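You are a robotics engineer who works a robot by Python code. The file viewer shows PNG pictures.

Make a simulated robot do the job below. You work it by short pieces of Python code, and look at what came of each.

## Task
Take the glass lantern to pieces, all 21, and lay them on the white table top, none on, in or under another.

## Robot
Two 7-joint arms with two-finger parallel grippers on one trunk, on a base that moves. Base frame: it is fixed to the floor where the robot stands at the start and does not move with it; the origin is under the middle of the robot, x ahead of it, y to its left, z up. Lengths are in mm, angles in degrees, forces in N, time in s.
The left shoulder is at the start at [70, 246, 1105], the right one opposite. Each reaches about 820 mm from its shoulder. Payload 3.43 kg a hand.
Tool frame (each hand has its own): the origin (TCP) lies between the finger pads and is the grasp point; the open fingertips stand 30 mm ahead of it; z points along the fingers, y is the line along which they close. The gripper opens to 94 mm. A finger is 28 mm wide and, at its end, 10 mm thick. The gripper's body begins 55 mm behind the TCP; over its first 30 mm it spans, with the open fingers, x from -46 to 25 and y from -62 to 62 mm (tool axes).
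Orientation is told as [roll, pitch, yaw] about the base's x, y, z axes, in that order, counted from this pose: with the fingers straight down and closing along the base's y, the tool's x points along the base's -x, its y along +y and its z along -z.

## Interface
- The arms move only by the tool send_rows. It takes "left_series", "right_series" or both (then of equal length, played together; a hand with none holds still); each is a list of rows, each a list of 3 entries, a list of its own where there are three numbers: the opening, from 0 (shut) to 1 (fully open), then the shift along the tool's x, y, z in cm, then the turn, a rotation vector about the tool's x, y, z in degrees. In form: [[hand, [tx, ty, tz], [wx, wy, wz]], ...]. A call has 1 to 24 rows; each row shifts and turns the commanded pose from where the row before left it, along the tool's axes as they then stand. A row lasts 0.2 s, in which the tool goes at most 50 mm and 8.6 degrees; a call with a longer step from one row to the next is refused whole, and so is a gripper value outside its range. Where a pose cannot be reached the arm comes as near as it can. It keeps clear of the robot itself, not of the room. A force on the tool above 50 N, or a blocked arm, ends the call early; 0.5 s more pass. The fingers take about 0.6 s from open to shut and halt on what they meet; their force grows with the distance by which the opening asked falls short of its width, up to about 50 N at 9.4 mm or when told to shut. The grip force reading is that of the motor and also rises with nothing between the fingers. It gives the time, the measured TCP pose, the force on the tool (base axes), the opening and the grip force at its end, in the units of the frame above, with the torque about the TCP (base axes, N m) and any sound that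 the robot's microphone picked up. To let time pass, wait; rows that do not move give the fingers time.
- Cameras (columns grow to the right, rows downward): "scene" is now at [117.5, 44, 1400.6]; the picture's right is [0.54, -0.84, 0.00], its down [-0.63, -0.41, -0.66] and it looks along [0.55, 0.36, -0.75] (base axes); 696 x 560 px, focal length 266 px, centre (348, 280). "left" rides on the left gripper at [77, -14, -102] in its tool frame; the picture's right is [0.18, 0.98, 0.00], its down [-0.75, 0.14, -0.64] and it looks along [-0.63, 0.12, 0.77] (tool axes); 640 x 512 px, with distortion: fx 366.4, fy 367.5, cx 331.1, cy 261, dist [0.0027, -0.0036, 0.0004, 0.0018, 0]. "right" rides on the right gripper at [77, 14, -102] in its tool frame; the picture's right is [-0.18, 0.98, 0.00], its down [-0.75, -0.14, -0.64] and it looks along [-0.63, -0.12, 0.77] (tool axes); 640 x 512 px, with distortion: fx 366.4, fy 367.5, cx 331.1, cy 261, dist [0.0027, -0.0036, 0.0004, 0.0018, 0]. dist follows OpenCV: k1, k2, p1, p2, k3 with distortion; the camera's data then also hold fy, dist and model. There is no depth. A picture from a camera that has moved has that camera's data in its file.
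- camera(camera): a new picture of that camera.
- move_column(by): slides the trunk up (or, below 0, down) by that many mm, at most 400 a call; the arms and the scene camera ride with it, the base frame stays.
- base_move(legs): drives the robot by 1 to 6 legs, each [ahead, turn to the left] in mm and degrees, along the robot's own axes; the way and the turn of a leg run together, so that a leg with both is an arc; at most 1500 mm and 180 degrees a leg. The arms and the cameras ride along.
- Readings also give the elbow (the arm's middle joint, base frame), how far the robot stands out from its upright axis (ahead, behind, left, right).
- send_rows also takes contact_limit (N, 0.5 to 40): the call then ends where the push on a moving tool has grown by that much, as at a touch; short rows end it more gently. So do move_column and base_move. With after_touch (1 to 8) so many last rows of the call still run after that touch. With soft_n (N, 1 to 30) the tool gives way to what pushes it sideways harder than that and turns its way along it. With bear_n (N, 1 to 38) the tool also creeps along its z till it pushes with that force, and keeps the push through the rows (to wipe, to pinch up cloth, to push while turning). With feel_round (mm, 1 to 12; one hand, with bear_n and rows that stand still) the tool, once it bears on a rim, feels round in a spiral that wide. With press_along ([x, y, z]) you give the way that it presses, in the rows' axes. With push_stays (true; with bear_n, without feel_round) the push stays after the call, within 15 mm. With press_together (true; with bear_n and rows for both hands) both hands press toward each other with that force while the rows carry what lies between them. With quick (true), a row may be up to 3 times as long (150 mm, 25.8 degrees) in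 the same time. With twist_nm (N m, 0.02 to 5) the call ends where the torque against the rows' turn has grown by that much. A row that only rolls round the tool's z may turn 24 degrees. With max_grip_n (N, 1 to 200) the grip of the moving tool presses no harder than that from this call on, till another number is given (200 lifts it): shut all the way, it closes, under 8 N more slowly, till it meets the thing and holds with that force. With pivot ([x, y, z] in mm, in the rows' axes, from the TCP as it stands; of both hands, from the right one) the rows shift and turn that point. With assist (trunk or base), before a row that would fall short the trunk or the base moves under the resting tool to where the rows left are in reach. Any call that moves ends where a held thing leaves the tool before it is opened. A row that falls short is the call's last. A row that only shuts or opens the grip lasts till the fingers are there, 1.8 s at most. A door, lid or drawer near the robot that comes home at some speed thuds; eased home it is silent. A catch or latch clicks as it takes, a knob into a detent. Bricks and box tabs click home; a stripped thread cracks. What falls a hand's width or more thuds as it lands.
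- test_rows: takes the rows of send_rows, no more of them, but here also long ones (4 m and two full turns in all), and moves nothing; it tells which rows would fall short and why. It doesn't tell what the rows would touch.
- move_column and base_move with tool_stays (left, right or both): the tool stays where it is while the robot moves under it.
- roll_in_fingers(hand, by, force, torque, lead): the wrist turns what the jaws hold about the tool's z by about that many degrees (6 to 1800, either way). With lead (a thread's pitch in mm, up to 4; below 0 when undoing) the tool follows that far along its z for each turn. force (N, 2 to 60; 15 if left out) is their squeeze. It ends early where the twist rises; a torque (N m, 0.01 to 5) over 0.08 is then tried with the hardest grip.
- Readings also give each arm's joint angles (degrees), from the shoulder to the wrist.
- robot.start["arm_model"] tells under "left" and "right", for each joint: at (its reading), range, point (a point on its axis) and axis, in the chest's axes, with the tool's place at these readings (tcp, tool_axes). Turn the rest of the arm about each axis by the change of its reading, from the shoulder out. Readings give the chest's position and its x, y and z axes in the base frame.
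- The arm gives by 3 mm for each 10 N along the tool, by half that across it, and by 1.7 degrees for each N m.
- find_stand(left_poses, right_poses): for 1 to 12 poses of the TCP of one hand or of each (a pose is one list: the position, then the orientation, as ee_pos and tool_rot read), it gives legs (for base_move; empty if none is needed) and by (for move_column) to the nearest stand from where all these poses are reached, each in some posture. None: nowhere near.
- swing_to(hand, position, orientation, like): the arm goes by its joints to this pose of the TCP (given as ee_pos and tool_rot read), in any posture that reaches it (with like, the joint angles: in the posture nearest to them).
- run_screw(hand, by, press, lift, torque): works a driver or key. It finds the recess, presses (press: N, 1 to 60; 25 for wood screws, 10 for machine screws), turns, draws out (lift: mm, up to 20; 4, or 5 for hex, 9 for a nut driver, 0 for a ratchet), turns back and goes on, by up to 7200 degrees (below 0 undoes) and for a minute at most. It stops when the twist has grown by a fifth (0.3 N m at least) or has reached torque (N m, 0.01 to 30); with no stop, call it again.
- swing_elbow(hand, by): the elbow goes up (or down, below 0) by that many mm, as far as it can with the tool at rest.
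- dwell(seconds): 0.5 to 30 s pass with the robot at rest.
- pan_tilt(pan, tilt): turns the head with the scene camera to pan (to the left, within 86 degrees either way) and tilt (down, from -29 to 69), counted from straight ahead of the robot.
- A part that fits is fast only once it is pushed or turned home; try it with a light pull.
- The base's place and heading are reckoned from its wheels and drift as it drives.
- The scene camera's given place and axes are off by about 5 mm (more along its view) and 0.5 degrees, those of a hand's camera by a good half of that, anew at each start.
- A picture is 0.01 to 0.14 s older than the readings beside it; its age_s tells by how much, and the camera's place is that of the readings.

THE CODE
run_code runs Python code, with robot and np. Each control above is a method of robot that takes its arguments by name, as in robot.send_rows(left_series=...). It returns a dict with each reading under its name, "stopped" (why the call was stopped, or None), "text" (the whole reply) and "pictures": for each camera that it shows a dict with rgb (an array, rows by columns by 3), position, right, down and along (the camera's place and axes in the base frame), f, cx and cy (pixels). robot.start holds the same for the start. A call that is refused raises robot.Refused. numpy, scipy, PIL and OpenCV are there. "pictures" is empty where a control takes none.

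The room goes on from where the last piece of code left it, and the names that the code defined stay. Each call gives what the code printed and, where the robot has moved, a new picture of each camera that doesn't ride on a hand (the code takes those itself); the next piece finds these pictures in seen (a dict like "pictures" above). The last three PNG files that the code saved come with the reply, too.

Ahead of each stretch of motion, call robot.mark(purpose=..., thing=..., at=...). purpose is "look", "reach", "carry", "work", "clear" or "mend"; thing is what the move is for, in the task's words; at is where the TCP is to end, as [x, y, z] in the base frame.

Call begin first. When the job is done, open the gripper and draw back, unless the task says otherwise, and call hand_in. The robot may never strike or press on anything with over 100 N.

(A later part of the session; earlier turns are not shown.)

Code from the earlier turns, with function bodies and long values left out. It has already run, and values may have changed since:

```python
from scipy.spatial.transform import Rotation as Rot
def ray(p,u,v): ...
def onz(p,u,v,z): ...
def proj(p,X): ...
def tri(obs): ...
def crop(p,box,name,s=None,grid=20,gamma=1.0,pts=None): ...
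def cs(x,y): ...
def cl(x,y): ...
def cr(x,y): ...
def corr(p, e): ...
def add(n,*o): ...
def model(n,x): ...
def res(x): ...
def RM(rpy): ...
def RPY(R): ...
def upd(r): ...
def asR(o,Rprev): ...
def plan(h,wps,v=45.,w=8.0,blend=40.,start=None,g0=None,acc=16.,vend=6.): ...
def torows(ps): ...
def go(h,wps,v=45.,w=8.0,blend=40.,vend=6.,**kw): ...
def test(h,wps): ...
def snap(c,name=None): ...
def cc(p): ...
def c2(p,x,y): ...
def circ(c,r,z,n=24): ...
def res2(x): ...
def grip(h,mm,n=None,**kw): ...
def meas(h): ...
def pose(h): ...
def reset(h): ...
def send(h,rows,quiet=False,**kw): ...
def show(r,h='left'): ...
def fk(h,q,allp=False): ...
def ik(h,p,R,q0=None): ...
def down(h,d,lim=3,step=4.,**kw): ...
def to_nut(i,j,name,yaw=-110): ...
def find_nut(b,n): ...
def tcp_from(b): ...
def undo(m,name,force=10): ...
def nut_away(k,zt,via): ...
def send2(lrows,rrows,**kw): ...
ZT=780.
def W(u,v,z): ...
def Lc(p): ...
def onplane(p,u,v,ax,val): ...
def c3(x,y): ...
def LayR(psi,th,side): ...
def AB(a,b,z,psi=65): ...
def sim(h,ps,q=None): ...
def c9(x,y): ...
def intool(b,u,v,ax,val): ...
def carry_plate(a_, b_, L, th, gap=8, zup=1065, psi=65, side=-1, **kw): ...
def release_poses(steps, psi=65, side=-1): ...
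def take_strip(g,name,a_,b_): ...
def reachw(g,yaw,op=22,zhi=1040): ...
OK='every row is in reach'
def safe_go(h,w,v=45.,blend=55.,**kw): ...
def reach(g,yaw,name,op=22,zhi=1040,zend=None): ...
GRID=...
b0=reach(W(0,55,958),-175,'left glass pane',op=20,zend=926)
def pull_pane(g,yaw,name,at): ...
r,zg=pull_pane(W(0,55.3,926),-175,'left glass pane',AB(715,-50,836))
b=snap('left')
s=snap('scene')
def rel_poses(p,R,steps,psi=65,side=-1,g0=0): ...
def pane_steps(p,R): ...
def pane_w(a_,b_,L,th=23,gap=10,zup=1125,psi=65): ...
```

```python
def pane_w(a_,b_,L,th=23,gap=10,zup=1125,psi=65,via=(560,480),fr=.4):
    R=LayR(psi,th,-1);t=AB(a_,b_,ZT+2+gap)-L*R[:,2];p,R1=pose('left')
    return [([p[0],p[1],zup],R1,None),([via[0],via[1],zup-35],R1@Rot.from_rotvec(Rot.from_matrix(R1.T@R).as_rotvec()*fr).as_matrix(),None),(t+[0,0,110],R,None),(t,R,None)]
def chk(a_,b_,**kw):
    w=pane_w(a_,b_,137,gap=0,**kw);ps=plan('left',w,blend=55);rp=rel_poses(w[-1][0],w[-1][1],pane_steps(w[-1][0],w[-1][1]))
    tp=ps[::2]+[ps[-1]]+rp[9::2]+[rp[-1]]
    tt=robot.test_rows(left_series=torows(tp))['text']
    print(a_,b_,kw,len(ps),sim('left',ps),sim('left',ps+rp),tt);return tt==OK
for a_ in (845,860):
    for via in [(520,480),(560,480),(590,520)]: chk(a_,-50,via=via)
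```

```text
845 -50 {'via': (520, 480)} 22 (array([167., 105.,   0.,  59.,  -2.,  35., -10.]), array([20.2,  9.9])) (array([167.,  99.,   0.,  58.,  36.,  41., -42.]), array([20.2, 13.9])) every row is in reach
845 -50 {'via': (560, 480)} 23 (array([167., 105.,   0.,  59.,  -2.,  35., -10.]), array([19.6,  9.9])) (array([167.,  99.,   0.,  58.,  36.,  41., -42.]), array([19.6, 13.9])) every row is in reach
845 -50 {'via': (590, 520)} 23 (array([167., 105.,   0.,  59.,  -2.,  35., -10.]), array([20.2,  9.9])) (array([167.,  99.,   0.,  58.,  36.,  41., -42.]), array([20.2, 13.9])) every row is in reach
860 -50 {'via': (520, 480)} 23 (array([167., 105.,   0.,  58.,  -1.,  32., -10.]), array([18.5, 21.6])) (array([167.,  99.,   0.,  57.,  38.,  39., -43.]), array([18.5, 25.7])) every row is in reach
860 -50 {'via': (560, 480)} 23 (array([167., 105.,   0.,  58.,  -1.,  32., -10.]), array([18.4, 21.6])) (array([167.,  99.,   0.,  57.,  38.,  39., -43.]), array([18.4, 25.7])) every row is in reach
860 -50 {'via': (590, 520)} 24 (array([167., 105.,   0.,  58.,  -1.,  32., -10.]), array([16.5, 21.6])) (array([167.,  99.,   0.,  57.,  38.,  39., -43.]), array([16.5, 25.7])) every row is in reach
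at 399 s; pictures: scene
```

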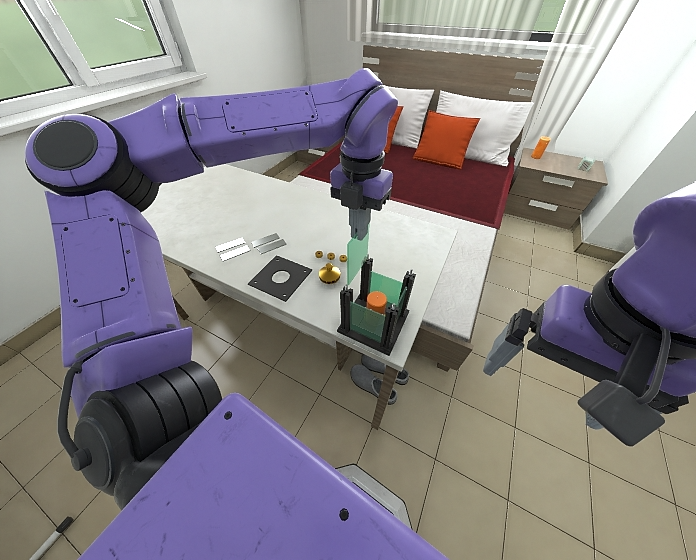

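```python
def pane_w(a_,b_,L,th=23,gap=10,zup=1125,psi=65,via=(560,480,1080),fr=.4,pre=(0,0,90)):
    R=LayR(psi,th,-1);t=AB(a_,b_,ZT+2+gap)-L*R[:,2];p,R1=pose('left')
    return [([p[0],p[1],zup],R1,None),(via,R1@Rot.from_rotvec(Rot.from_matrix(R1.T@R).as_rotvec()*fr).as_matrix(),None),(t+pre,R,None),(t,R,None)]
for a_ in (860,868):
    for pre in [(50,-10,70),(25,5,60),(10,10,50)]: chk(a_,-52,via=(590,520,1060),pre=pre)
```

```text
860 -52 {'via': (590, 520, 1060), 'pre': (50, -10, 70)} 23 (array([95., 75., 31., 48.,  9., 27., 32.]), array([13.,  0.])) (array([107.,  75.,  24.,  44.,  76.,  24., -34.]), array([16.6,  0. ])) every row is in reach
860 -52 {'via': (590, 520, 1060), 'pre': (25, 5, 60)} 23 (array([95., 75., 30., 48.,  9., 26., 33.]), array([16.,  0.])) (array([108.,  75.,  22.,  44.,  77.,  23., -34.]), array([17.,  0.])) every row is in reach
860 -52 {'via': (590, 520, 1060), 'pre': (10, 10, 50)} 23 (array([96., 74., 28., 48.,  9., 26., 34.]), array([18.,  0.])) (array([108.,  74.,  20.,  44.,  79.,  23., -33.]), array([18.,  0.])) every row is in reach
868 -52 {'via': (590, 520, 1060), 'pre': (50, -10, 70)} 23 (array([90., 73., 34., 43., 12., 24., 33.]), array([13.1,  0. ])) (array([ 98.,  74.,  32.,  39.,  83.,  23., -41.]), array([19.6,  0. ])) every row is in reach
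868 -52 {'via': (590, 520, 1060), 'pre': (25, 5, 60)} 23 (array([90., 73., 33., 43., 12., 24., 34.]), array([15.6,  0. ])) (array([ 99.,  73.,  31.,  39.,  84.,  23., -41.]), array([20.1,  0. ])) every row is in reach
868 -52 {'via': (590, 520, 1060), 'pre': (10, 10, 50)} 23 (array([91., 73., 32., 43., 12., 23., 34.]), array([17.4,  0. ])) (array([ 99.,  73.,  30.,  39.,  85.,  23., -41.]), array([20.8,  0. ])) every row is in reach
at 399 s; pictures: scene
```

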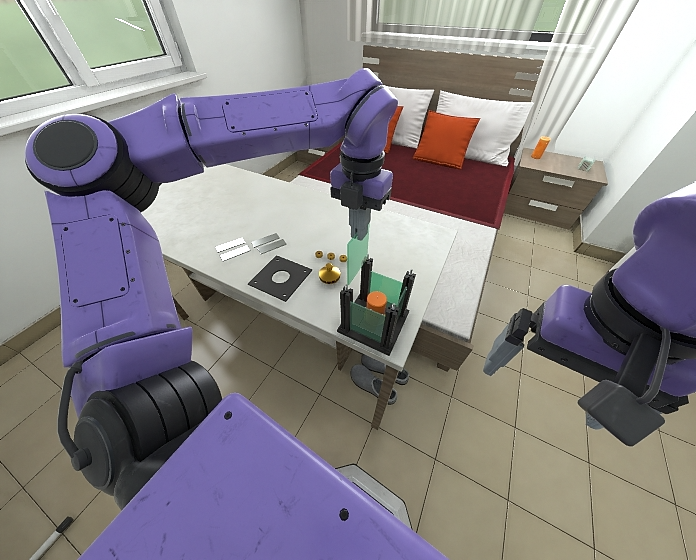

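```python
w=pane_w(858,-52,137,gap=12,via=(590,520,1065),pre=(25,5,60),zup=1132)
robot.mark(purpose='carry',thing='left glass pane',at=(w[-1][0]-[0,0,12]).tolist())
r=safe_go('left',w)
b1=snap('left');crop(b1,(200,0,500,300),'l1.png',gamma=.8)
assert not r['stopped']
r=down('left',20,1.5,step=2)
b=snap('left');crop(b,(200,0,500,300),'l.png',gamma=.8)
s=snap('scene'); crop(s,(100,150,340,320),'s.png',gamma=.8);print(tcp_from(b))
```

```text
t 404.3 stop None pos [425.3, 888.1, 846.7] rot [-66.5, 0.1, 154.9] F [-0.5, 0.9, -0.6] T [-0.06, 0.06, 0.01] w 3.4 g 17.3 q [104, 77, 25, 52, 10, 28, 28]
t 406.6 stop stopped in row 9 (left hand): the force on the tool changed by as much as was asked; the commanded pose now lies on the row's line, as far along as the tool got pos [426.6, 887.3, 832.2] rot [-66.8, 0.1, 154.9] F [-1.1, 0.8, -0.7] T [0.01, 0.05, -0.01] w 3.4 g 17.4 q [98, 75, 26, 49, 8, 27, 35]
    ["stopped in row 9 (left hand): the force on the tool changed by as much as was asked; the commanded pose now lies on the row's line, as far along as the tool got"]
(array([425.8, 886.4, 832.5]), array([-6.6760e+01,  1.3000e-01,  1.5497e+02]))
at 407 s; pictures: scene, l1.png, l.png, s.png
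```

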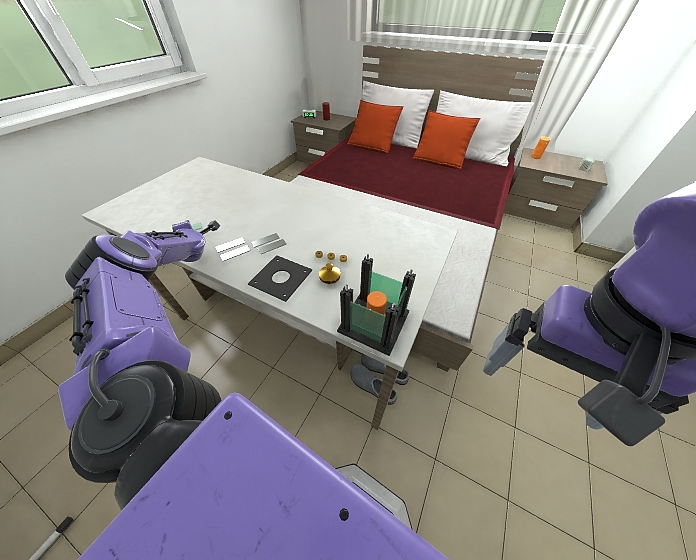

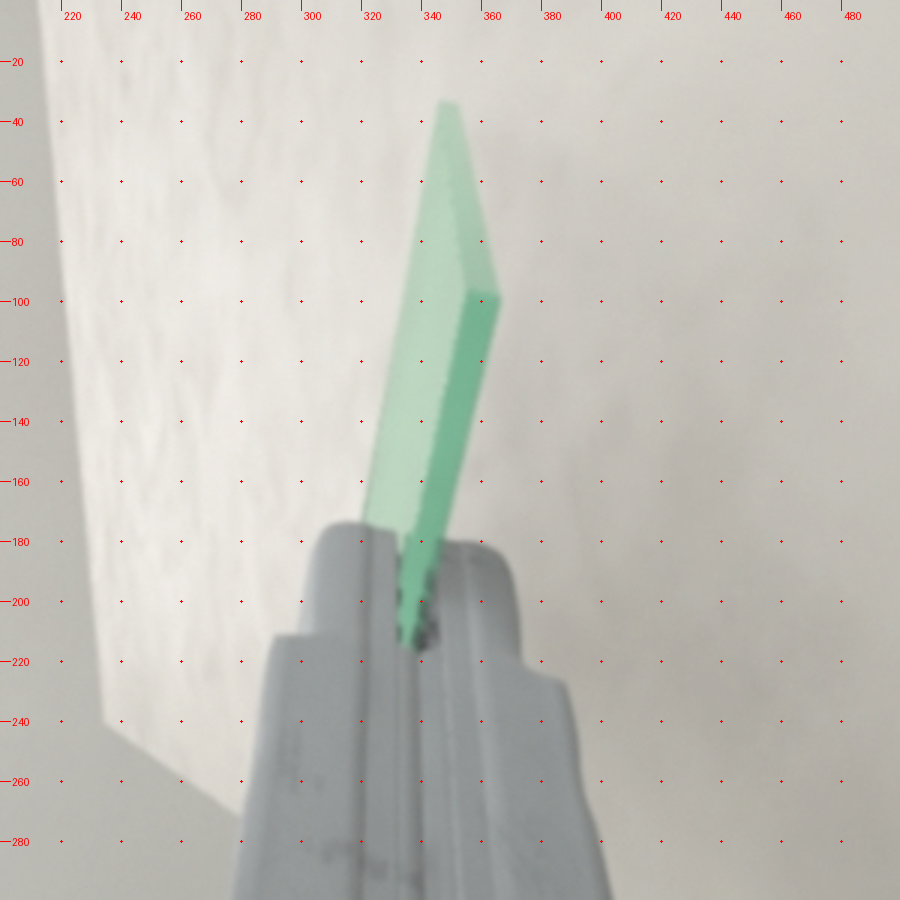

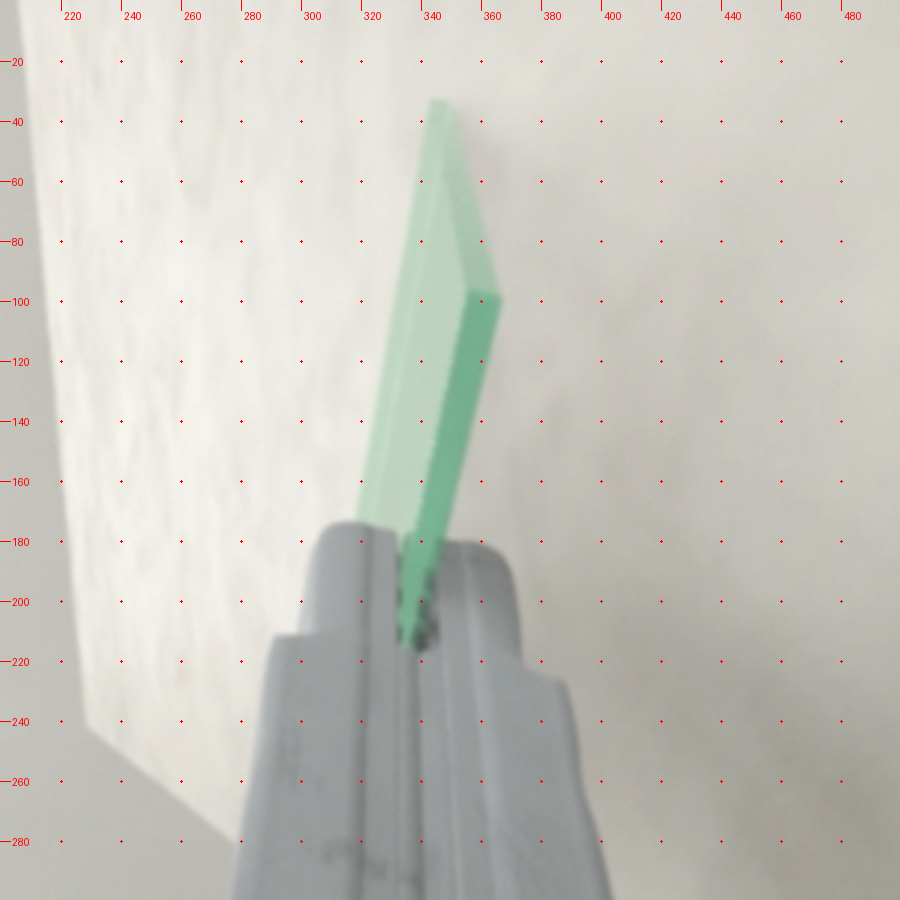

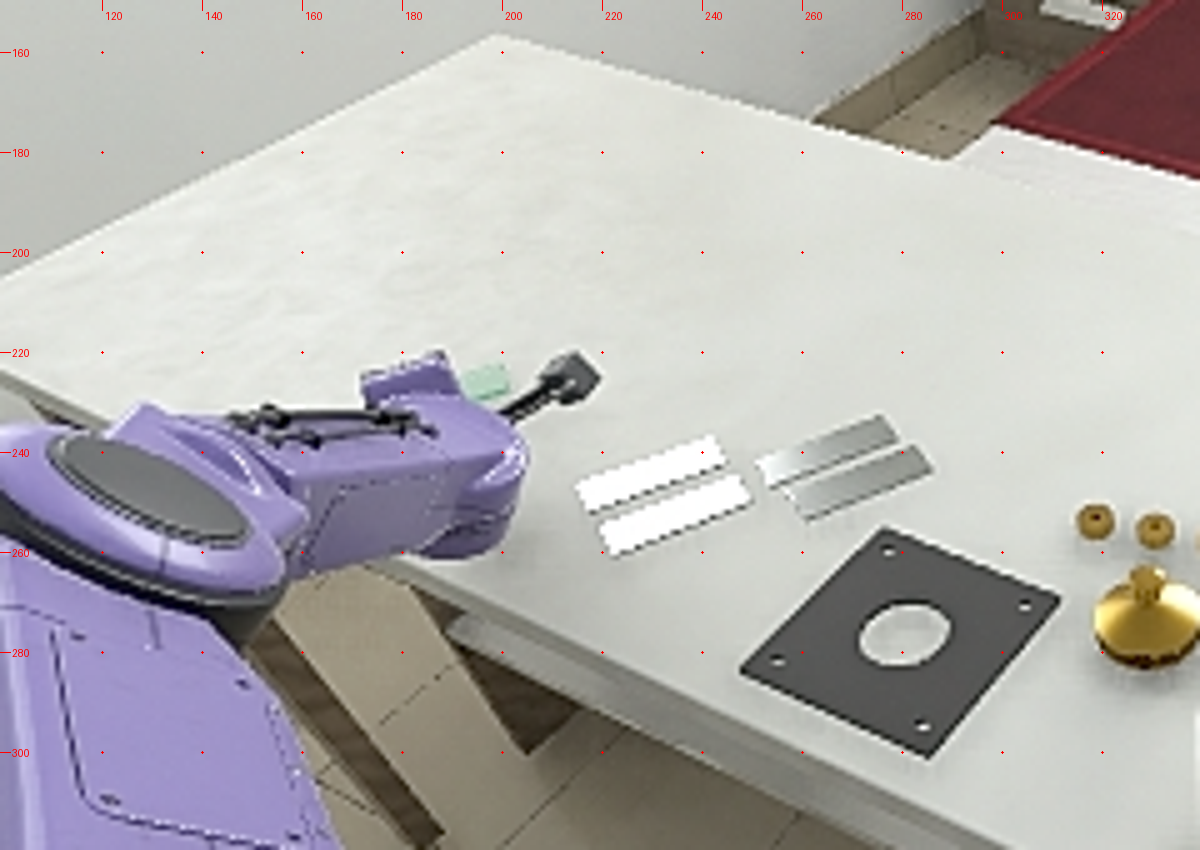

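```python
def release_pane(name,split=False):
    p,R=pose('left');rp=rel_poses(p,R,pane_steps(p,R));rows=torows(rp)
    tt=robot.test_rows(left_series=rows)['text'];assert tt==OK,tt
    robot.mark(purpose='clear',thing=name,at=rp[-1][0].tolist())
    if split:
        r=send('left',rows[:8]);b1=snap('left');crop(b1,(100,0,600,340),'l1.png',gamma=.8)
        assert not r['stopped'] and r['left_wrist_force'][2]<6
        rows=rows[8:]
    r=send('left',rows);b=snap('left');crop(b,(0,0,640,400),'l.png',gamma=.8,s=2,grid=40);return b
b=release_pane('left glass pane',True)
```

```text
t 408.5 stop None pos [427.1, 888.1, 833.8] rot [-66.6, 0.0, 154.9] F [0.0, -0.5, 0.8] T [0.02, 0.01, -0.04] w 65.2 g 0.4 q [98, 75, 26, 49, 9, 27, 34]
    ['left_mean force: [-0.13, -0.07, -0.42]']
t 410.4 stop None pos [422.2, 878.0, 840.1] rot [-50.1, 0.0, 155.1] F [0.7, -0.5, 0.1] T [0.01, -0.02, 0.02] w 65.2 g 0.1 q [114, 72, 10, 47, 80, 20, -28]
at 410 s; pictures: scene, l1.png, l.png
```

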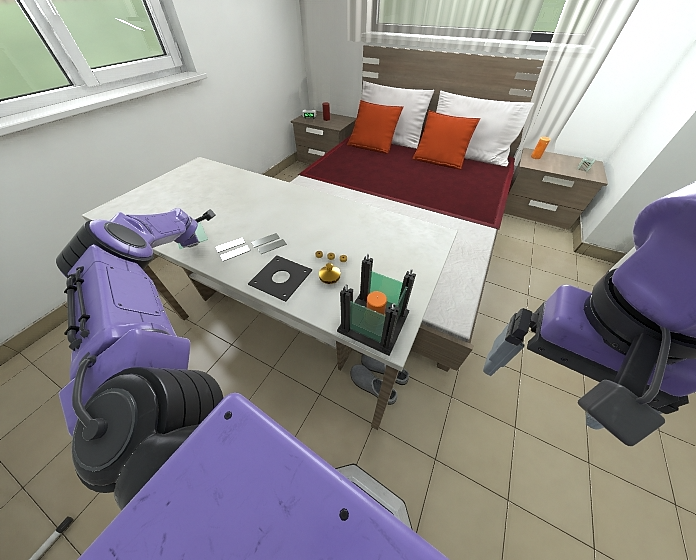

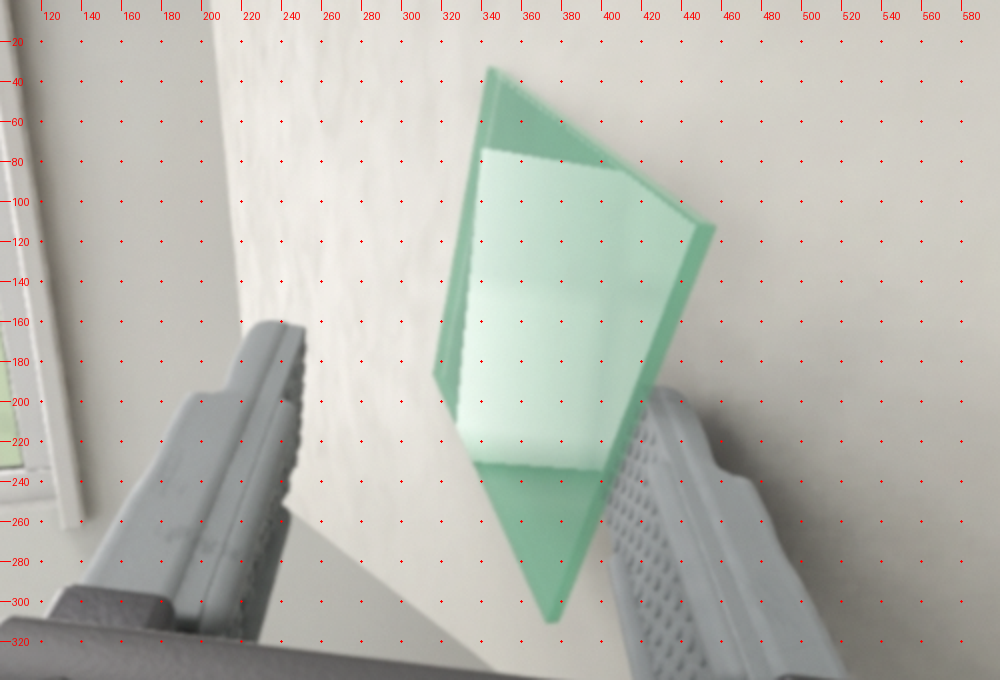

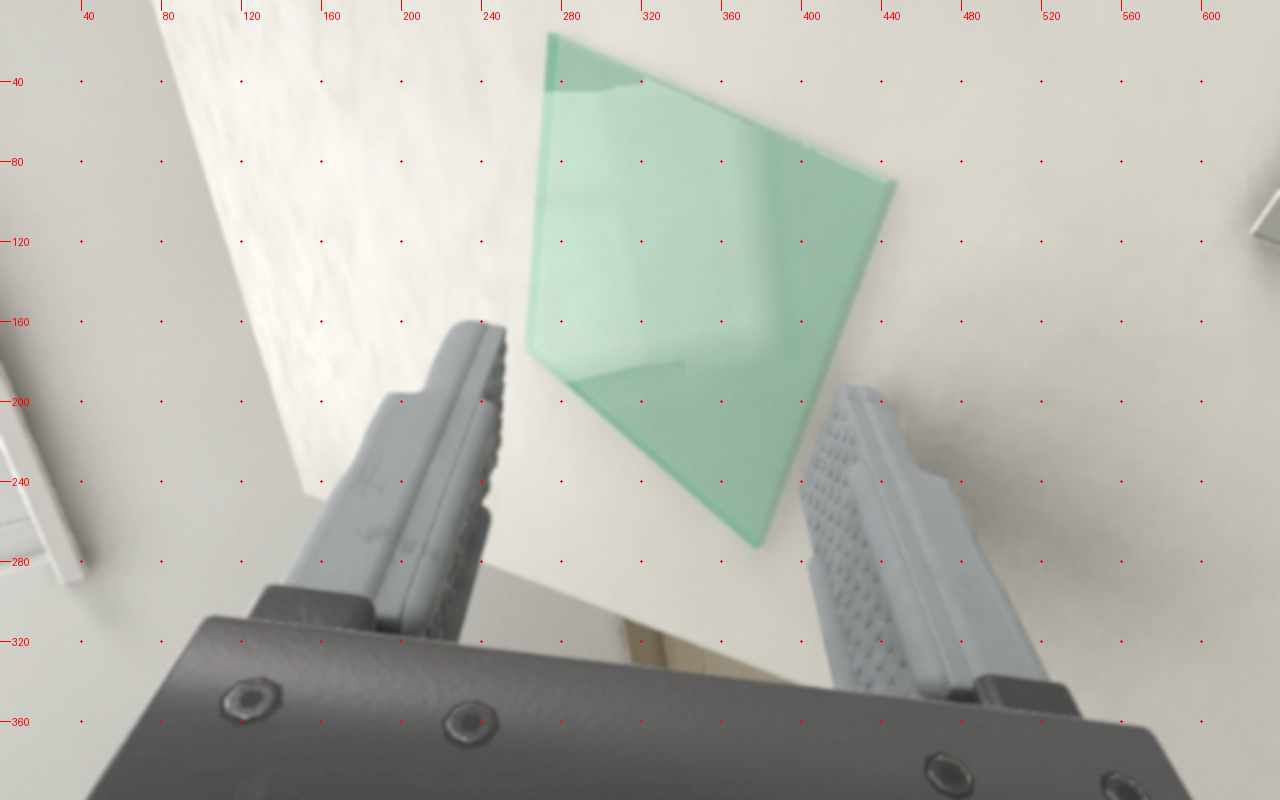

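```python
print([onz(cc(b),u,v,784).round() for u,v in [(274,16),(445,90),(376,271),(263,172)]])
def reach2(g,yaw,name,op=20,zhi=1030,zend=None,off=(35,-15,55)):
    p,R=pose('left');R2=asR(yaw,None);mid=lambda f:R@Rot.from_rotvec(Rot.from_matrix(R.T@R2).as_rotvec()*f).as_matrix()
    w=[(p+off,mid(.08),None),([max(530,(p[0]+g[0])/2),(p[1]+g[1])/2,zhi-20],mid(.5),None),([g[0],g[1],zhi],R2,op),(g,R2,op)]
    print(sim('left',plan('left',w,blend=55)))
    robot.mark(purpose='reach',thing=name,at=[float(g[0]),float(g[1]),float(zend or g[2])])
    safe_go('left',w);return snap('left')
b0=reach2(W(-55,0,956),-265,'near glass pane',zend=926)
crop(cc(b0),(0,0,640,512),'l0.png',gamma=.7,s=2,grid=40,pts=GRID);print(tcp_from(b0),pose('left')[0],W(-55,0,956))
```

```text
[array([520., 975., 784.]), array([471., 870., 784.]), array([388., 911., 784.]), array([ 437., 1013.,  784.])]
(array([149.,  34.,  30., 119., 109.,  68., -56.]), array([17.,  0.]))
t 415.3 stop None pos [432.6, 189.1, 954.9] rot [-0.2, -0.1, 95.0] F [0.4, 0.7, 0.8] T [-0.02, -0.01, 0.0] w 23.0 g 0.1 q [148, 35, 31, 120, 107, 70, -54]
(array([430.5, 189.7, 956.7]), array([-0.18, -0.28, 95.08])) [432.31744045 191.09899056 955.725     ] [432.22325394 191.76532075 956.        ]
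at 415 s; pictures: scene, l0.png
```

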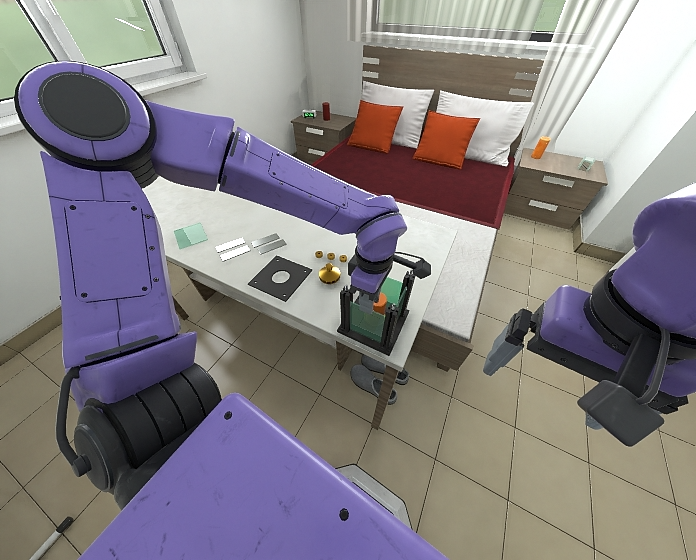

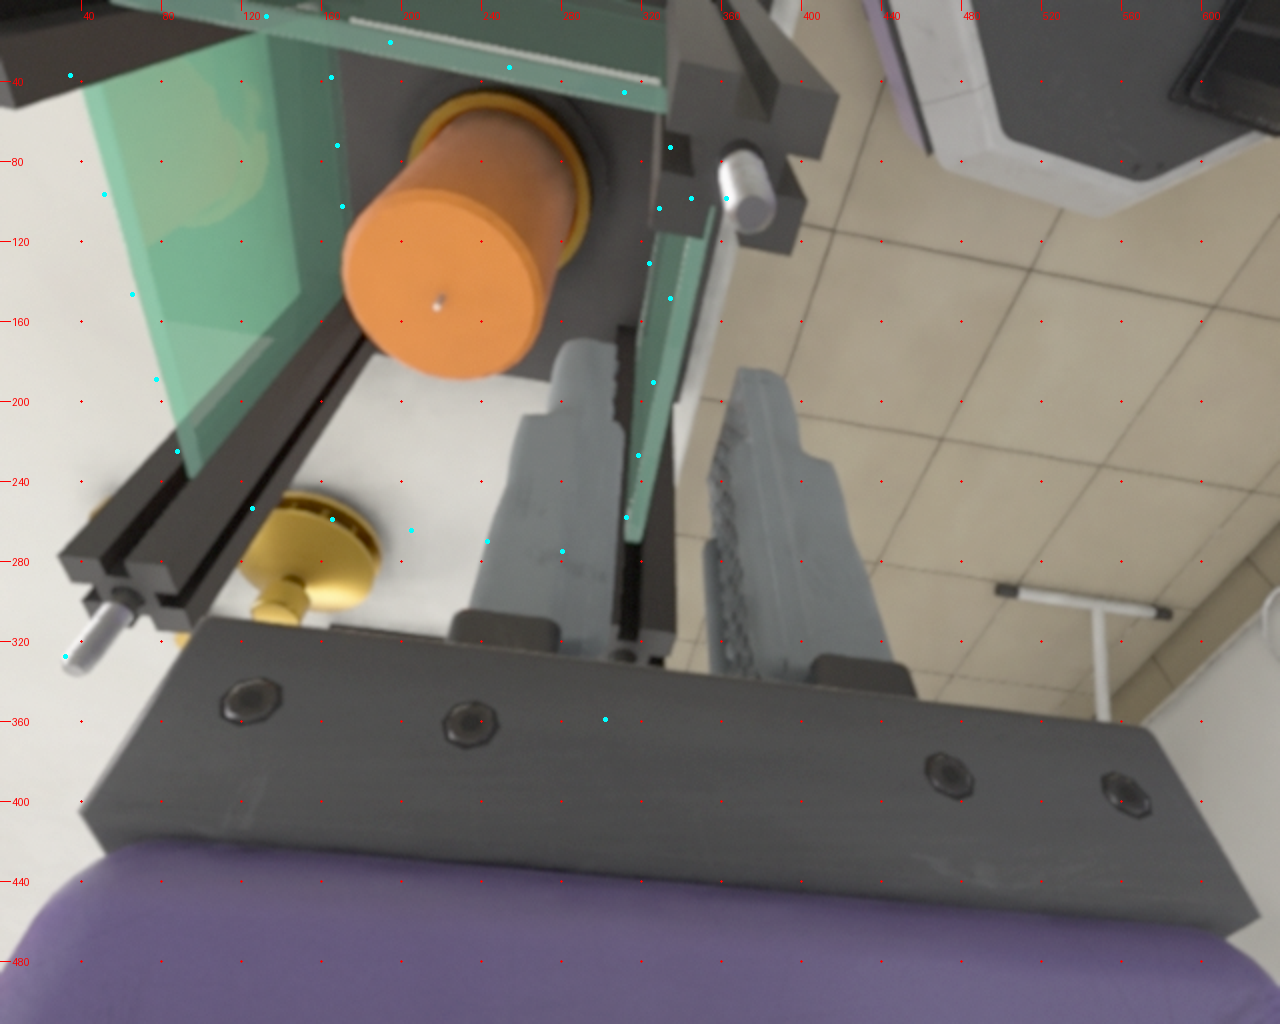

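```python
print(intool(b0,332,190,2,45))
def pull_pane(g,yaw,name,at):
    go('left',[(g,yaw,14)],v=15,quiet=True)
    r=grip('left',0,18); assert 2<r['left_width']<5
    z=(pose('left')[0][2]+r['left_ee_pos'][2])/2
    robot.mark(purpose='carry',thing=name,at=at.tolist())
    r=down('left',-165,6,step=7)
    return r,z
def lay_pane(a_,b_,zg,name,**kw):
    L=zg-791
    w=pane_w(a_,b_,L,gap=8,zup=1135,**kw);print(sim('left',plan('left',w,blend=55)))
    r=safe_go('left',w); assert not r['stopped'] and r['left_width']>2
    r=down('left',16,1.5,step=2); assert r['stopped'] and 828<r['left_ee_pos'][2]<838
    return release_pane(name)
r,zg=pull_pane(W(-55.4,0,926),-265,'near glass pane',AB(710,-165,834))
b=snap('left');crop(b,(0,0,640,400),'l1.png',gamma=.8,s=2,grid=40)
chk(835,-167,via=(580,480,1080),pre=(20,0,65))
```

```text
[-0.4  0.6 45. ]
t 417.1 stop None pos [431.8, 191.5, 925.6] rot [0.0, -0.1, 95.0] F [-0.1, -0.5, -0.2] T [-0.01, 0.02, 0.01] w 3.0 g 37.7 q [145, 34, 30, 120, 106, 64, -52]
    ['left_mean force: [-0.04, -0.21, 0.13]']
t 424.4 stop None pos [432.8, 192.8, 1091.4] rot [0.0, -0.1, 95.0] F [-0.7, 0.7, -1.1] T [0.0, 0.02, -0.01] w 3.4 g 21.3 q [157, 40, 42, 110, 105, 97, -69]
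835 -167 {'via': (580, 480, 1080), 'pre': (20, 0, 65)} 23 (array([96., 61., 25., 48., 23., 36., 26.]), array([12.6,  0. ])) (array([102.,  63.,  29.,  46.,  66.,  33., -20.]), array([12.6,  0. ])) every row is in reach
at 424 s; pictures: scene, l1.png
```

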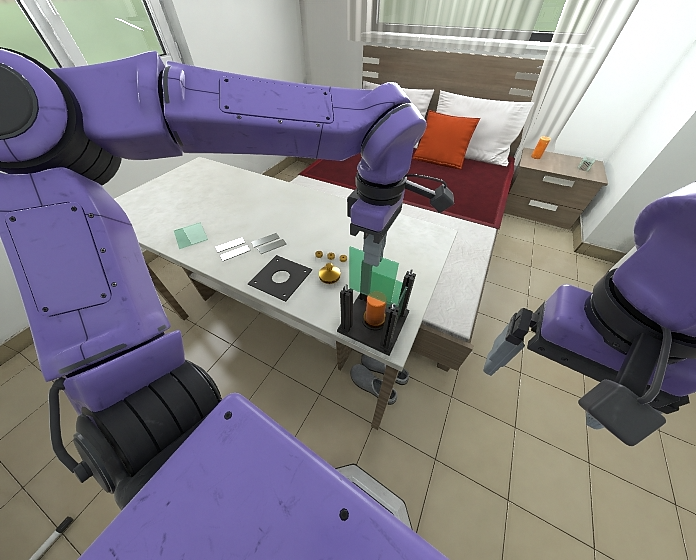

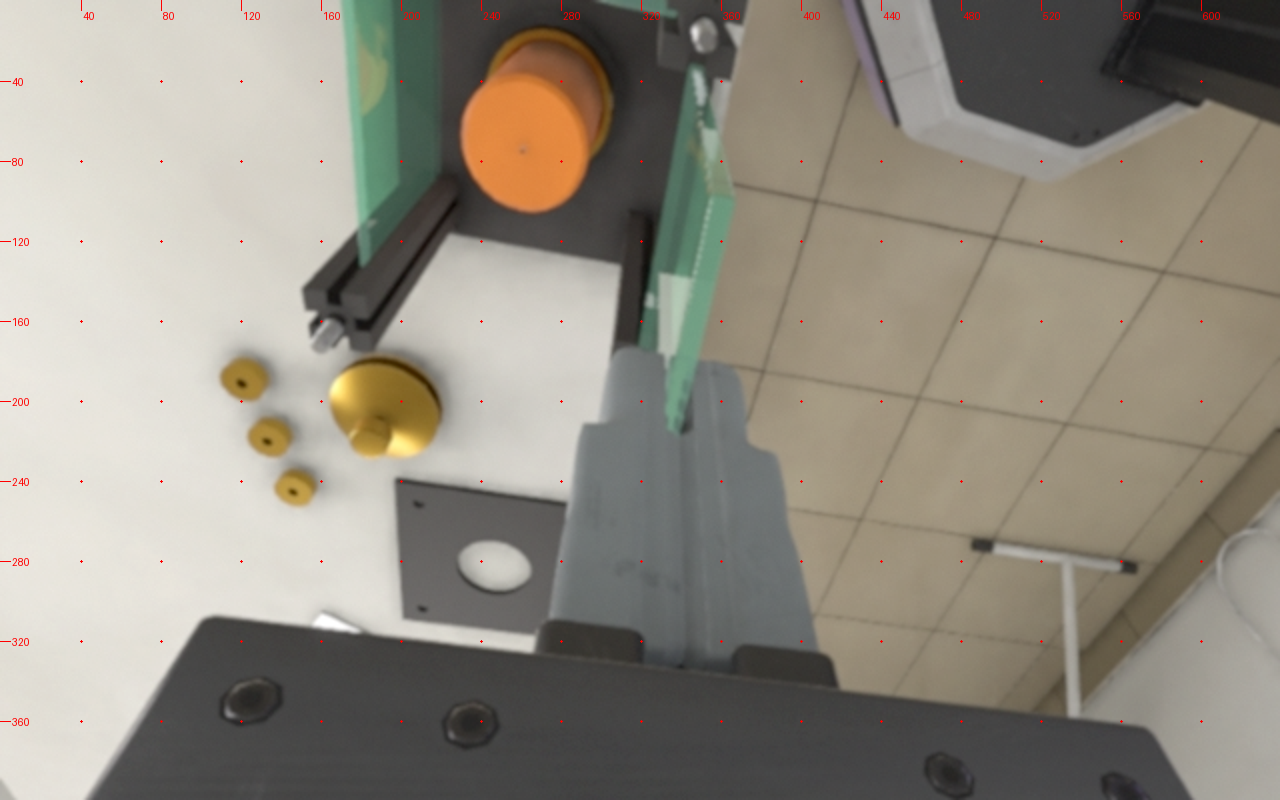

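```python
b=lay_pane(835,-167,zg,'near glass pane',via=(580,480,1105),pre=(20,0,65))
```

```text
(array([97., 61., 24., 49., 23., 36., 25.]), array([12.9,  0. ]))
t 429.2 stop None pos [520.7, 819.7, 842.7] rot [-66.8, 0.1, 155.0] F [-0.3, 0.7, -1.5] T [-0.05, 0.06, 0.01] w 3.4 g 21.5 q [97, 63, 28, 50, 21, 37, 23]
t 431.2 stop stopped in row 8 (left hand): the force on the tool changed by as much as was asked; the commanded pose now lies on the row's line, as far along as the tool got pos [521.8, 820.5, 832.3] rot [-66.9, 0.1, 155.0] F [0.7, -0.2, -1.0] T [-0.04, 0.01, 0.02] w 3.4 g 21.6 q [94, 62, 28, 48, 22, 36, 25]
    ["stopped in row 8 (left hand): the force on the tool changed by as much as was asked; the commanded pose now lies on the row's line, as far along as the tool got"]
t 435.1 stop None pos [516.3, 812.8, 839.6] rot [-50.3, 0.1, 154.9] F [0.9, 0.3, 0.2] T [0.0, -0.02, -0.02] w 64.7 g 0.1 q [101, 64, 30, 46, 65, 33, -20]
at 435 s; pictures: scene, l.png
```

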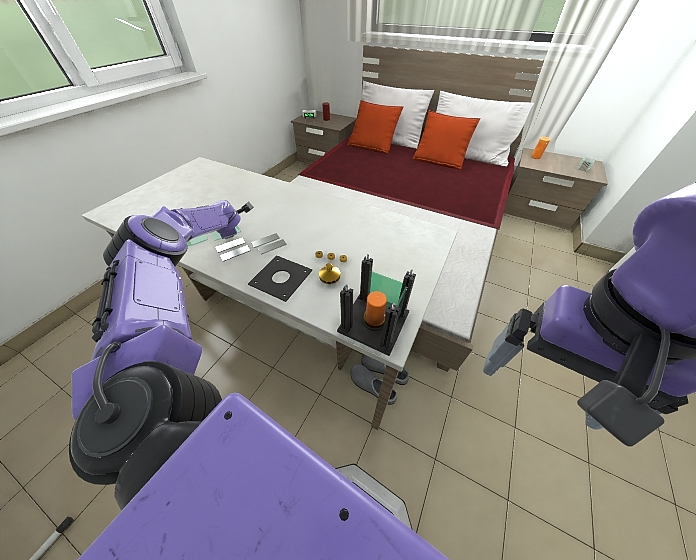

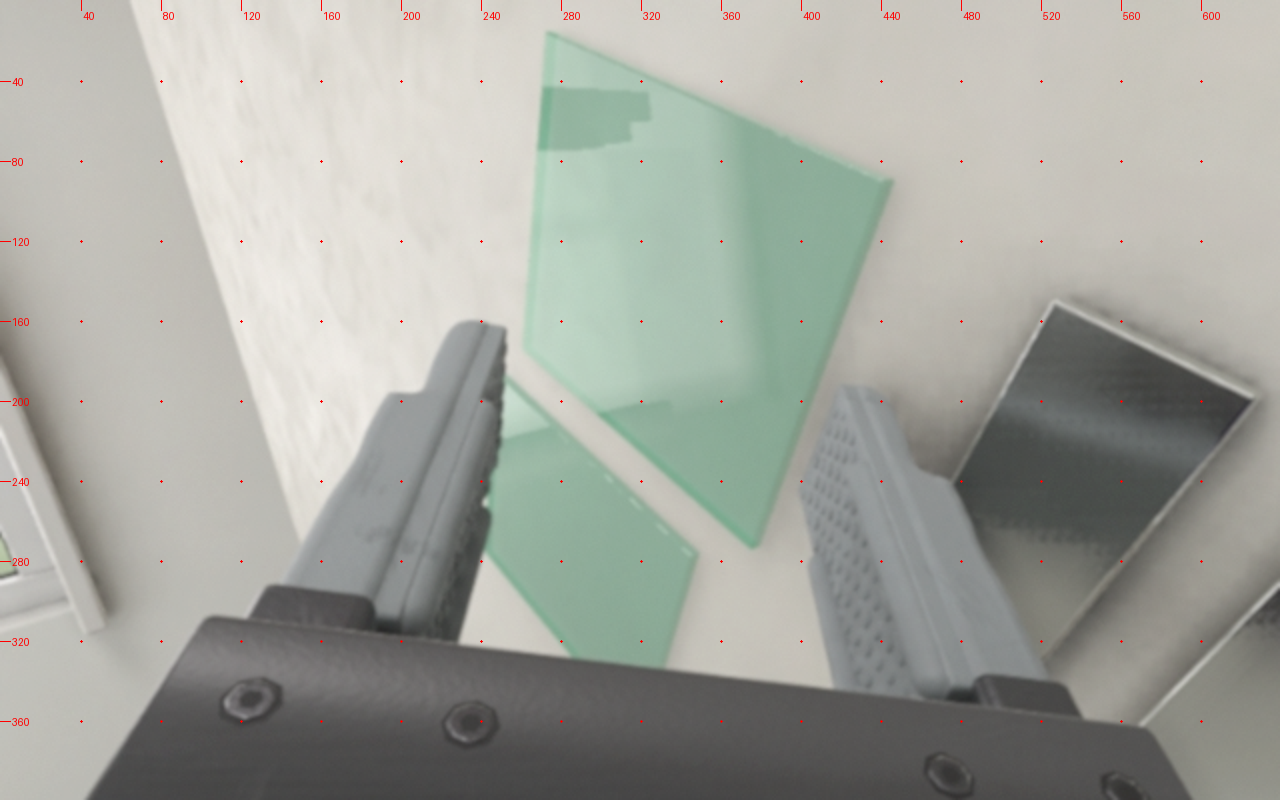

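```python
b0=reach2(W(54.5,0,956),-265,'far glass pane',zend=926,off=(10,-25,55))
crop(cc(b0),(0,0,640,512),'l0.png',gamma=.7,s=2,grid=40,pts=GRID);print(tcp_from(b0),pose('left')[0],W(55,0,956))
```

```text
(array([125.,  36.,  49.,  92.,  93.,  86., -68.]), array([11.6,  0. ]))
t 439.7 stop None pos [542.1, 201.8, 955.8] rot [0.1, 0.1, 95.2] F [0.4, 1.0, -0.4] T [0.01, 0.02, 0.0] w 21.7 g 0.1 q [125, 36, 49, 92, 94, 86, -68]
(array([541.8, 199.4, 954.8]), array([2.000e-02, 5.000e-02, 9.512e+01])) [541.56861284 201.50036647 955.93333333] [541.80099992 201.39431788 956.        ]
at 440 s; pictures: scene, l0.png
```

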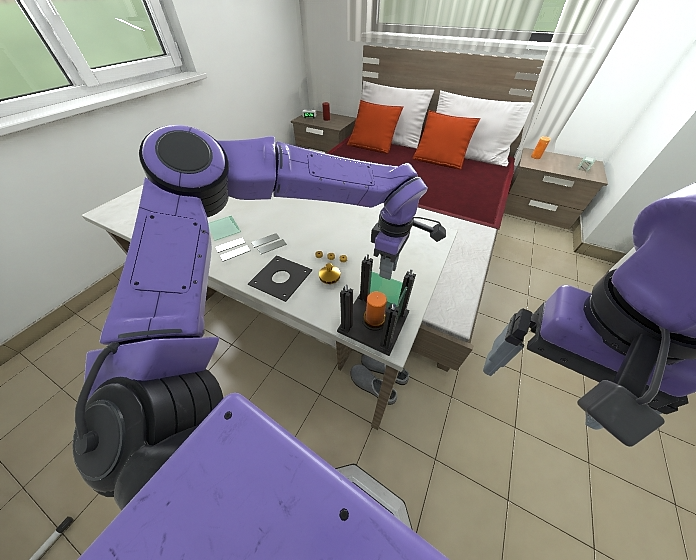

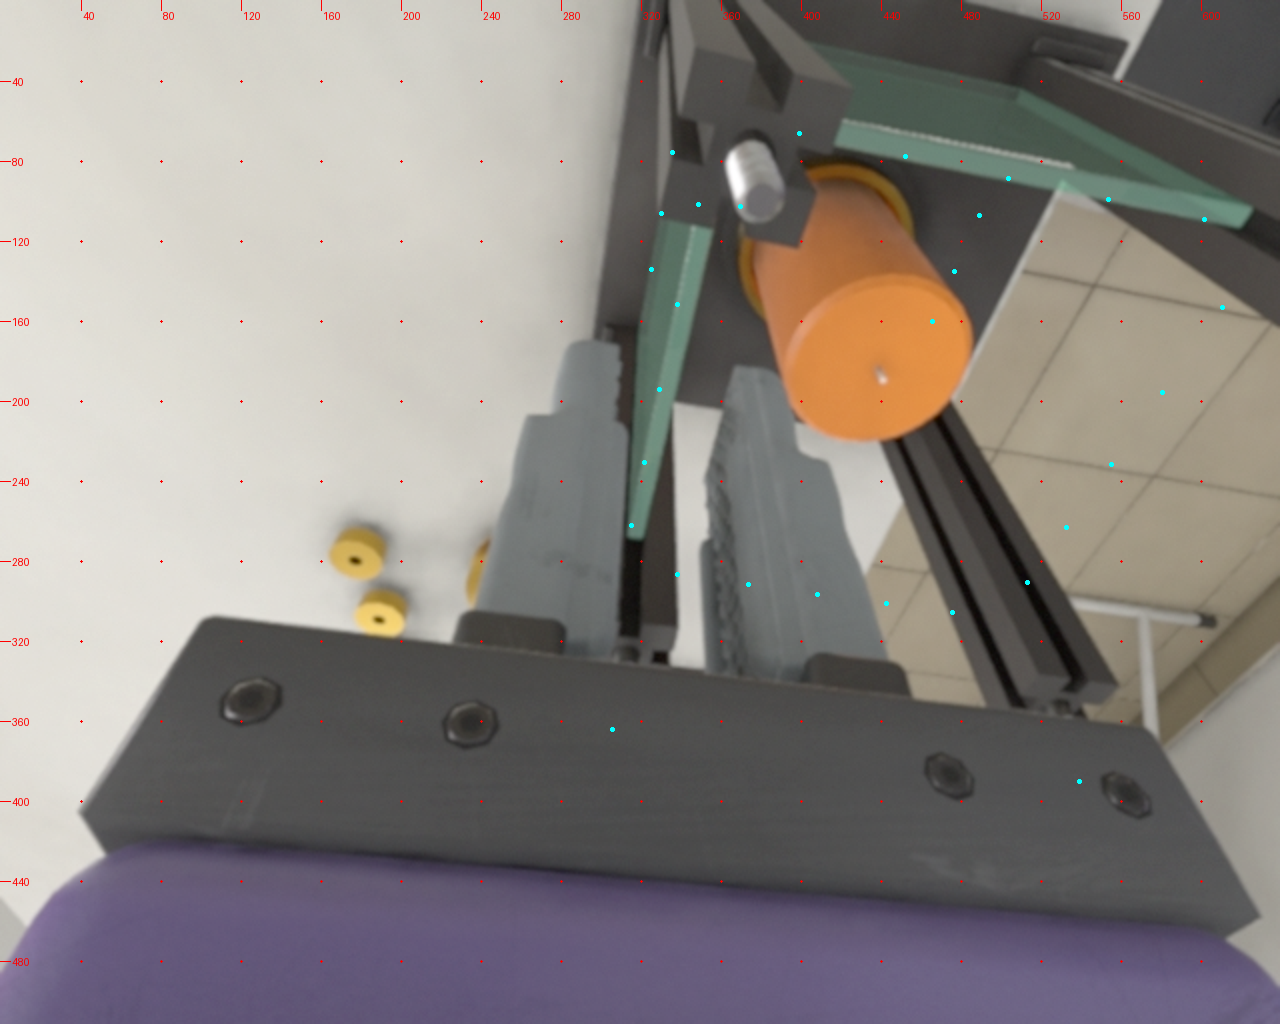

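```python
r,zg=pull_pane(W(53.6,0.3,926),-265,'far glass pane',AB(667,-282,834))
assert not r['stopped']
b1=snap('left');crop(b1,(0,0,640,400),'l1.png',gamma=.8,s=2,grid=40)
assert chk(792,-282,via=(600,460,1095),pre=(10,0,65))
b=lay_pane(792,-282,zg,'far glass pane',via=(600,460,1095),pre=(10,0,65))
```

```text
t 442.1 stop None pos [542.0, 201.0, 926.8] rot [0.2, 0.2, 95.2] F [-0.4, -0.2, 0.6] T [-0.04, 0.03, 0.0] w 3.5 g 20.2 q [122, 36, 48, 93, 93, 82, -66]
    ['left_mean force: [-0.29, -0.18, 0.18]']
t 449.2 stop None pos [542.5, 202.1, 1092.7] rot [0.2, 0.2, 95.2] F [-0.7, 0.4, -0.7] T [-0.01, 0.01, 0.01] w 3.6 g 20.1 q [137, 32, 51, 84, 96, 105, -82]
792 -282 {'via': (600, 460, 1095), 'pre': (10, 0, 65)} 20 (array([91., 49., 34., 45., 28., 48., 15.]), array([11.5,  0. ])) (array([ 94.,  53.,  43.,  43.,  56.,  46., -17.]), array([11.5,  0. ])) every row is in reach
(array([92., 50., 34., 46., 28., 48., 14.]), array([11.6,  0. ]))
t 453.5 stop None pos [608.8, 732.6, 843.9] rot [-67.1, 0.0, 155.1] F [0.8, 0.0, -1.0] T [-0.05, 0.01, 0.01] w 3.6 g 20.2 q [93, 49, 32, 46, 30, 47, 15]
t 455.7 stop stopped in row 8 (left hand): the force on the tool changed by as much as was asked; the commanded pose now lies on the row's line, as far along as the tool got pos [609.0, 732.4, 832.2] rot [-67.3, 0.0, 155.2] F [0.4, 0.9, -0.6] T [0.05, 0.03, 0.0] w 3.6 g 20.3 q [90, 48, 32, 42, 31, 46, 16]
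    ["stopped in row 8 (left hand): the force on the tool changed by as much as was asked; the commanded pose now lies on the row's line, as far along as the tool got"]
t 459.5 stop None pos [606.5, 723.9, 839.8] rot [-50.4, 0.0, 154.9] F [-0.7, 0.4, -0.4] T [0.01, -0.06, -0.01] w 65.0 g 0.0 q [94, 52, 40, 42, 59, 45, -17]
at 460 s; pictures: scene, l1.png, l.png
```

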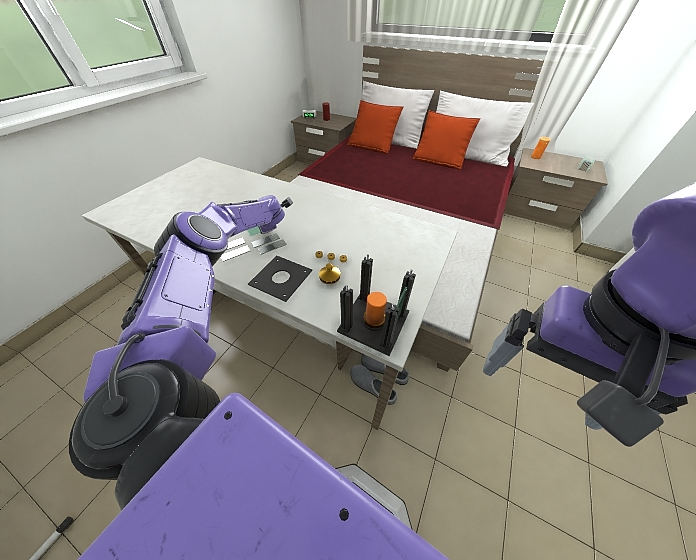

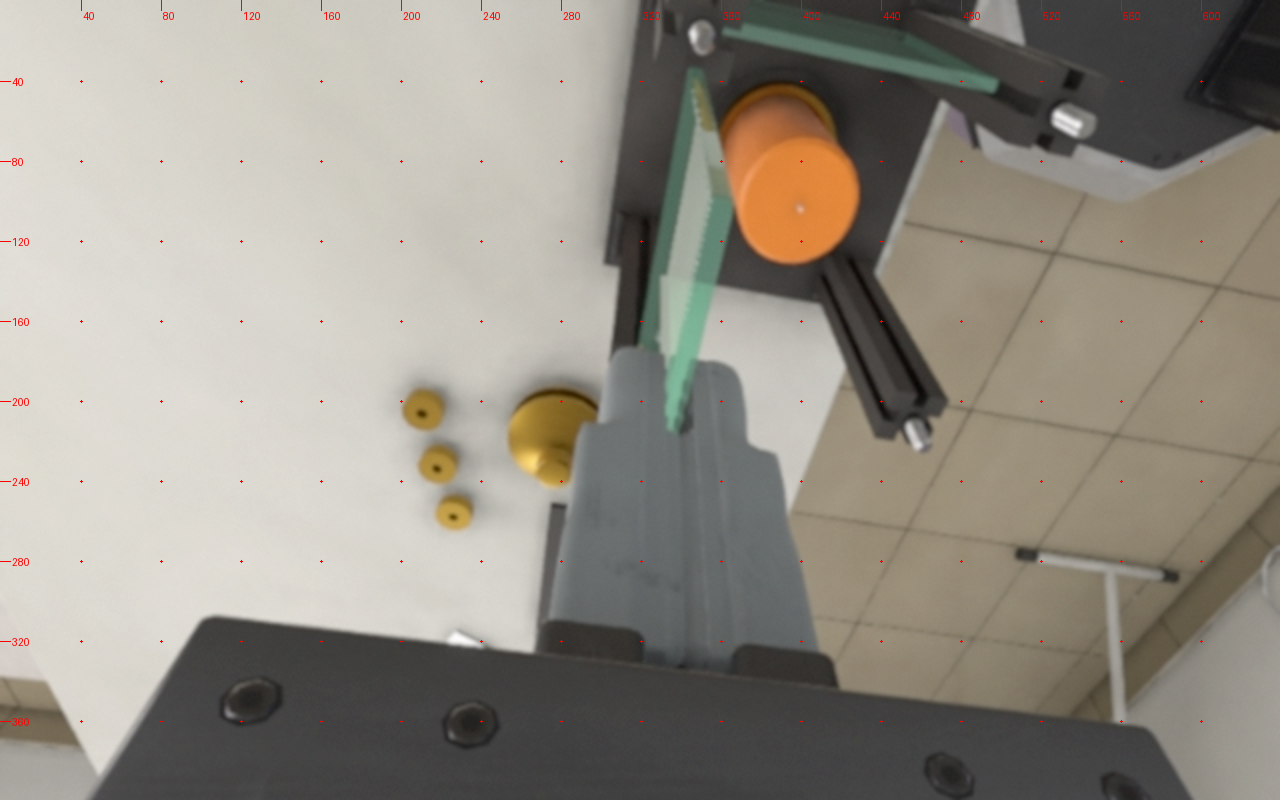

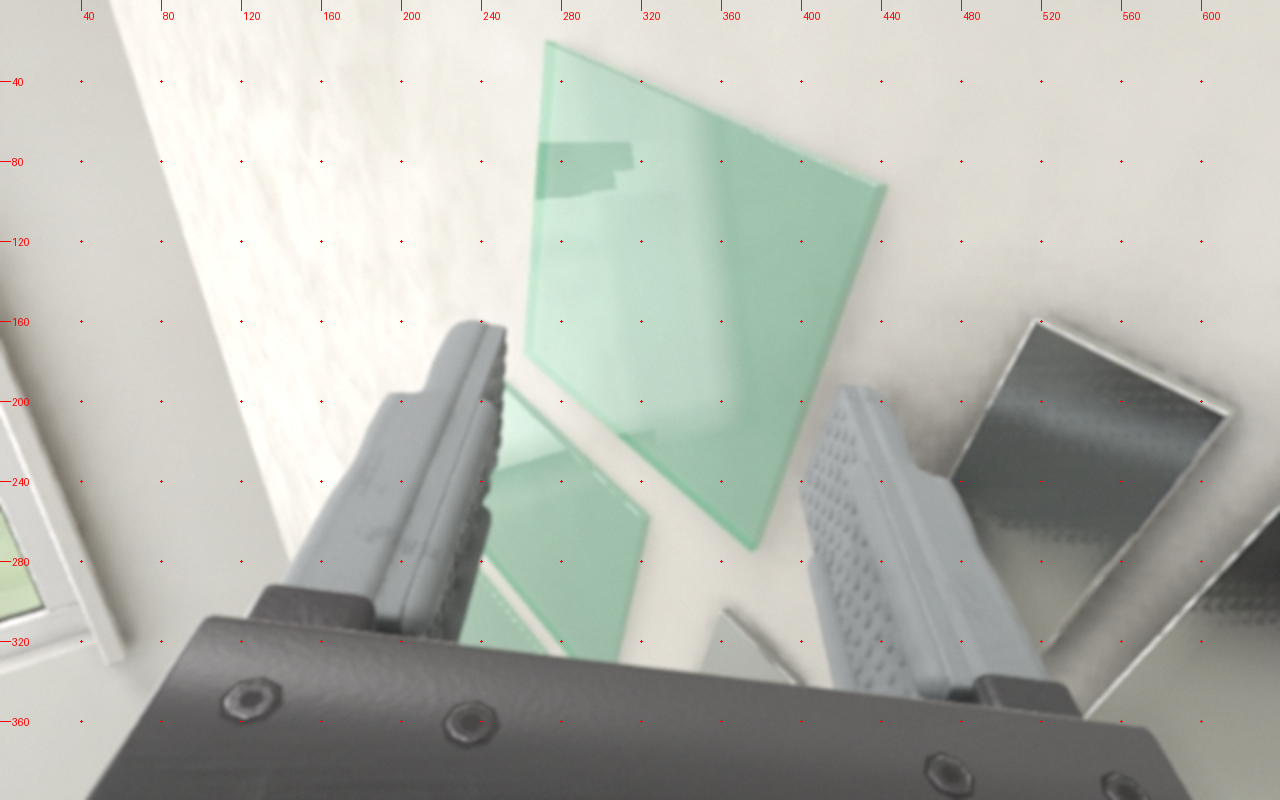

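```python
b0=reach2(W(-.5,-55,956),-175,'right glass pane',zend=926,off=(-5,-30,55),zhi=1040)
crop(cc(b0),(0,0,640,512),'l0.png',gamma=.7,s=2,grid=40,pts=GRID);print(tcp_from(b0),pose('left')[0],W(0,-55,956))
```

```text
(array([118.,  38.,  62., 103.,  83.,  92.,  35.]), array([8.9, 0. ]))
t 464.1 stop None pos [491.1, 141.2, 958.2] rot [0.2, -0.1, -175.1] F [0.2, 0.0, -0.8] T [0.0, -0.01, 0.0] w 25.9 g 0.0 q [119, 38, 62, 103, 84, 92, 35]
(array([490.7, 140.7, 959.2]), array([ 2.4000e-01, -8.0000e-02, -1.7498e+02])) [491.25236322 141.56478544 956.73333333] [491.8266255  141.79094632 956.        ]
at 464 s; pictures: scene, l0.png
```

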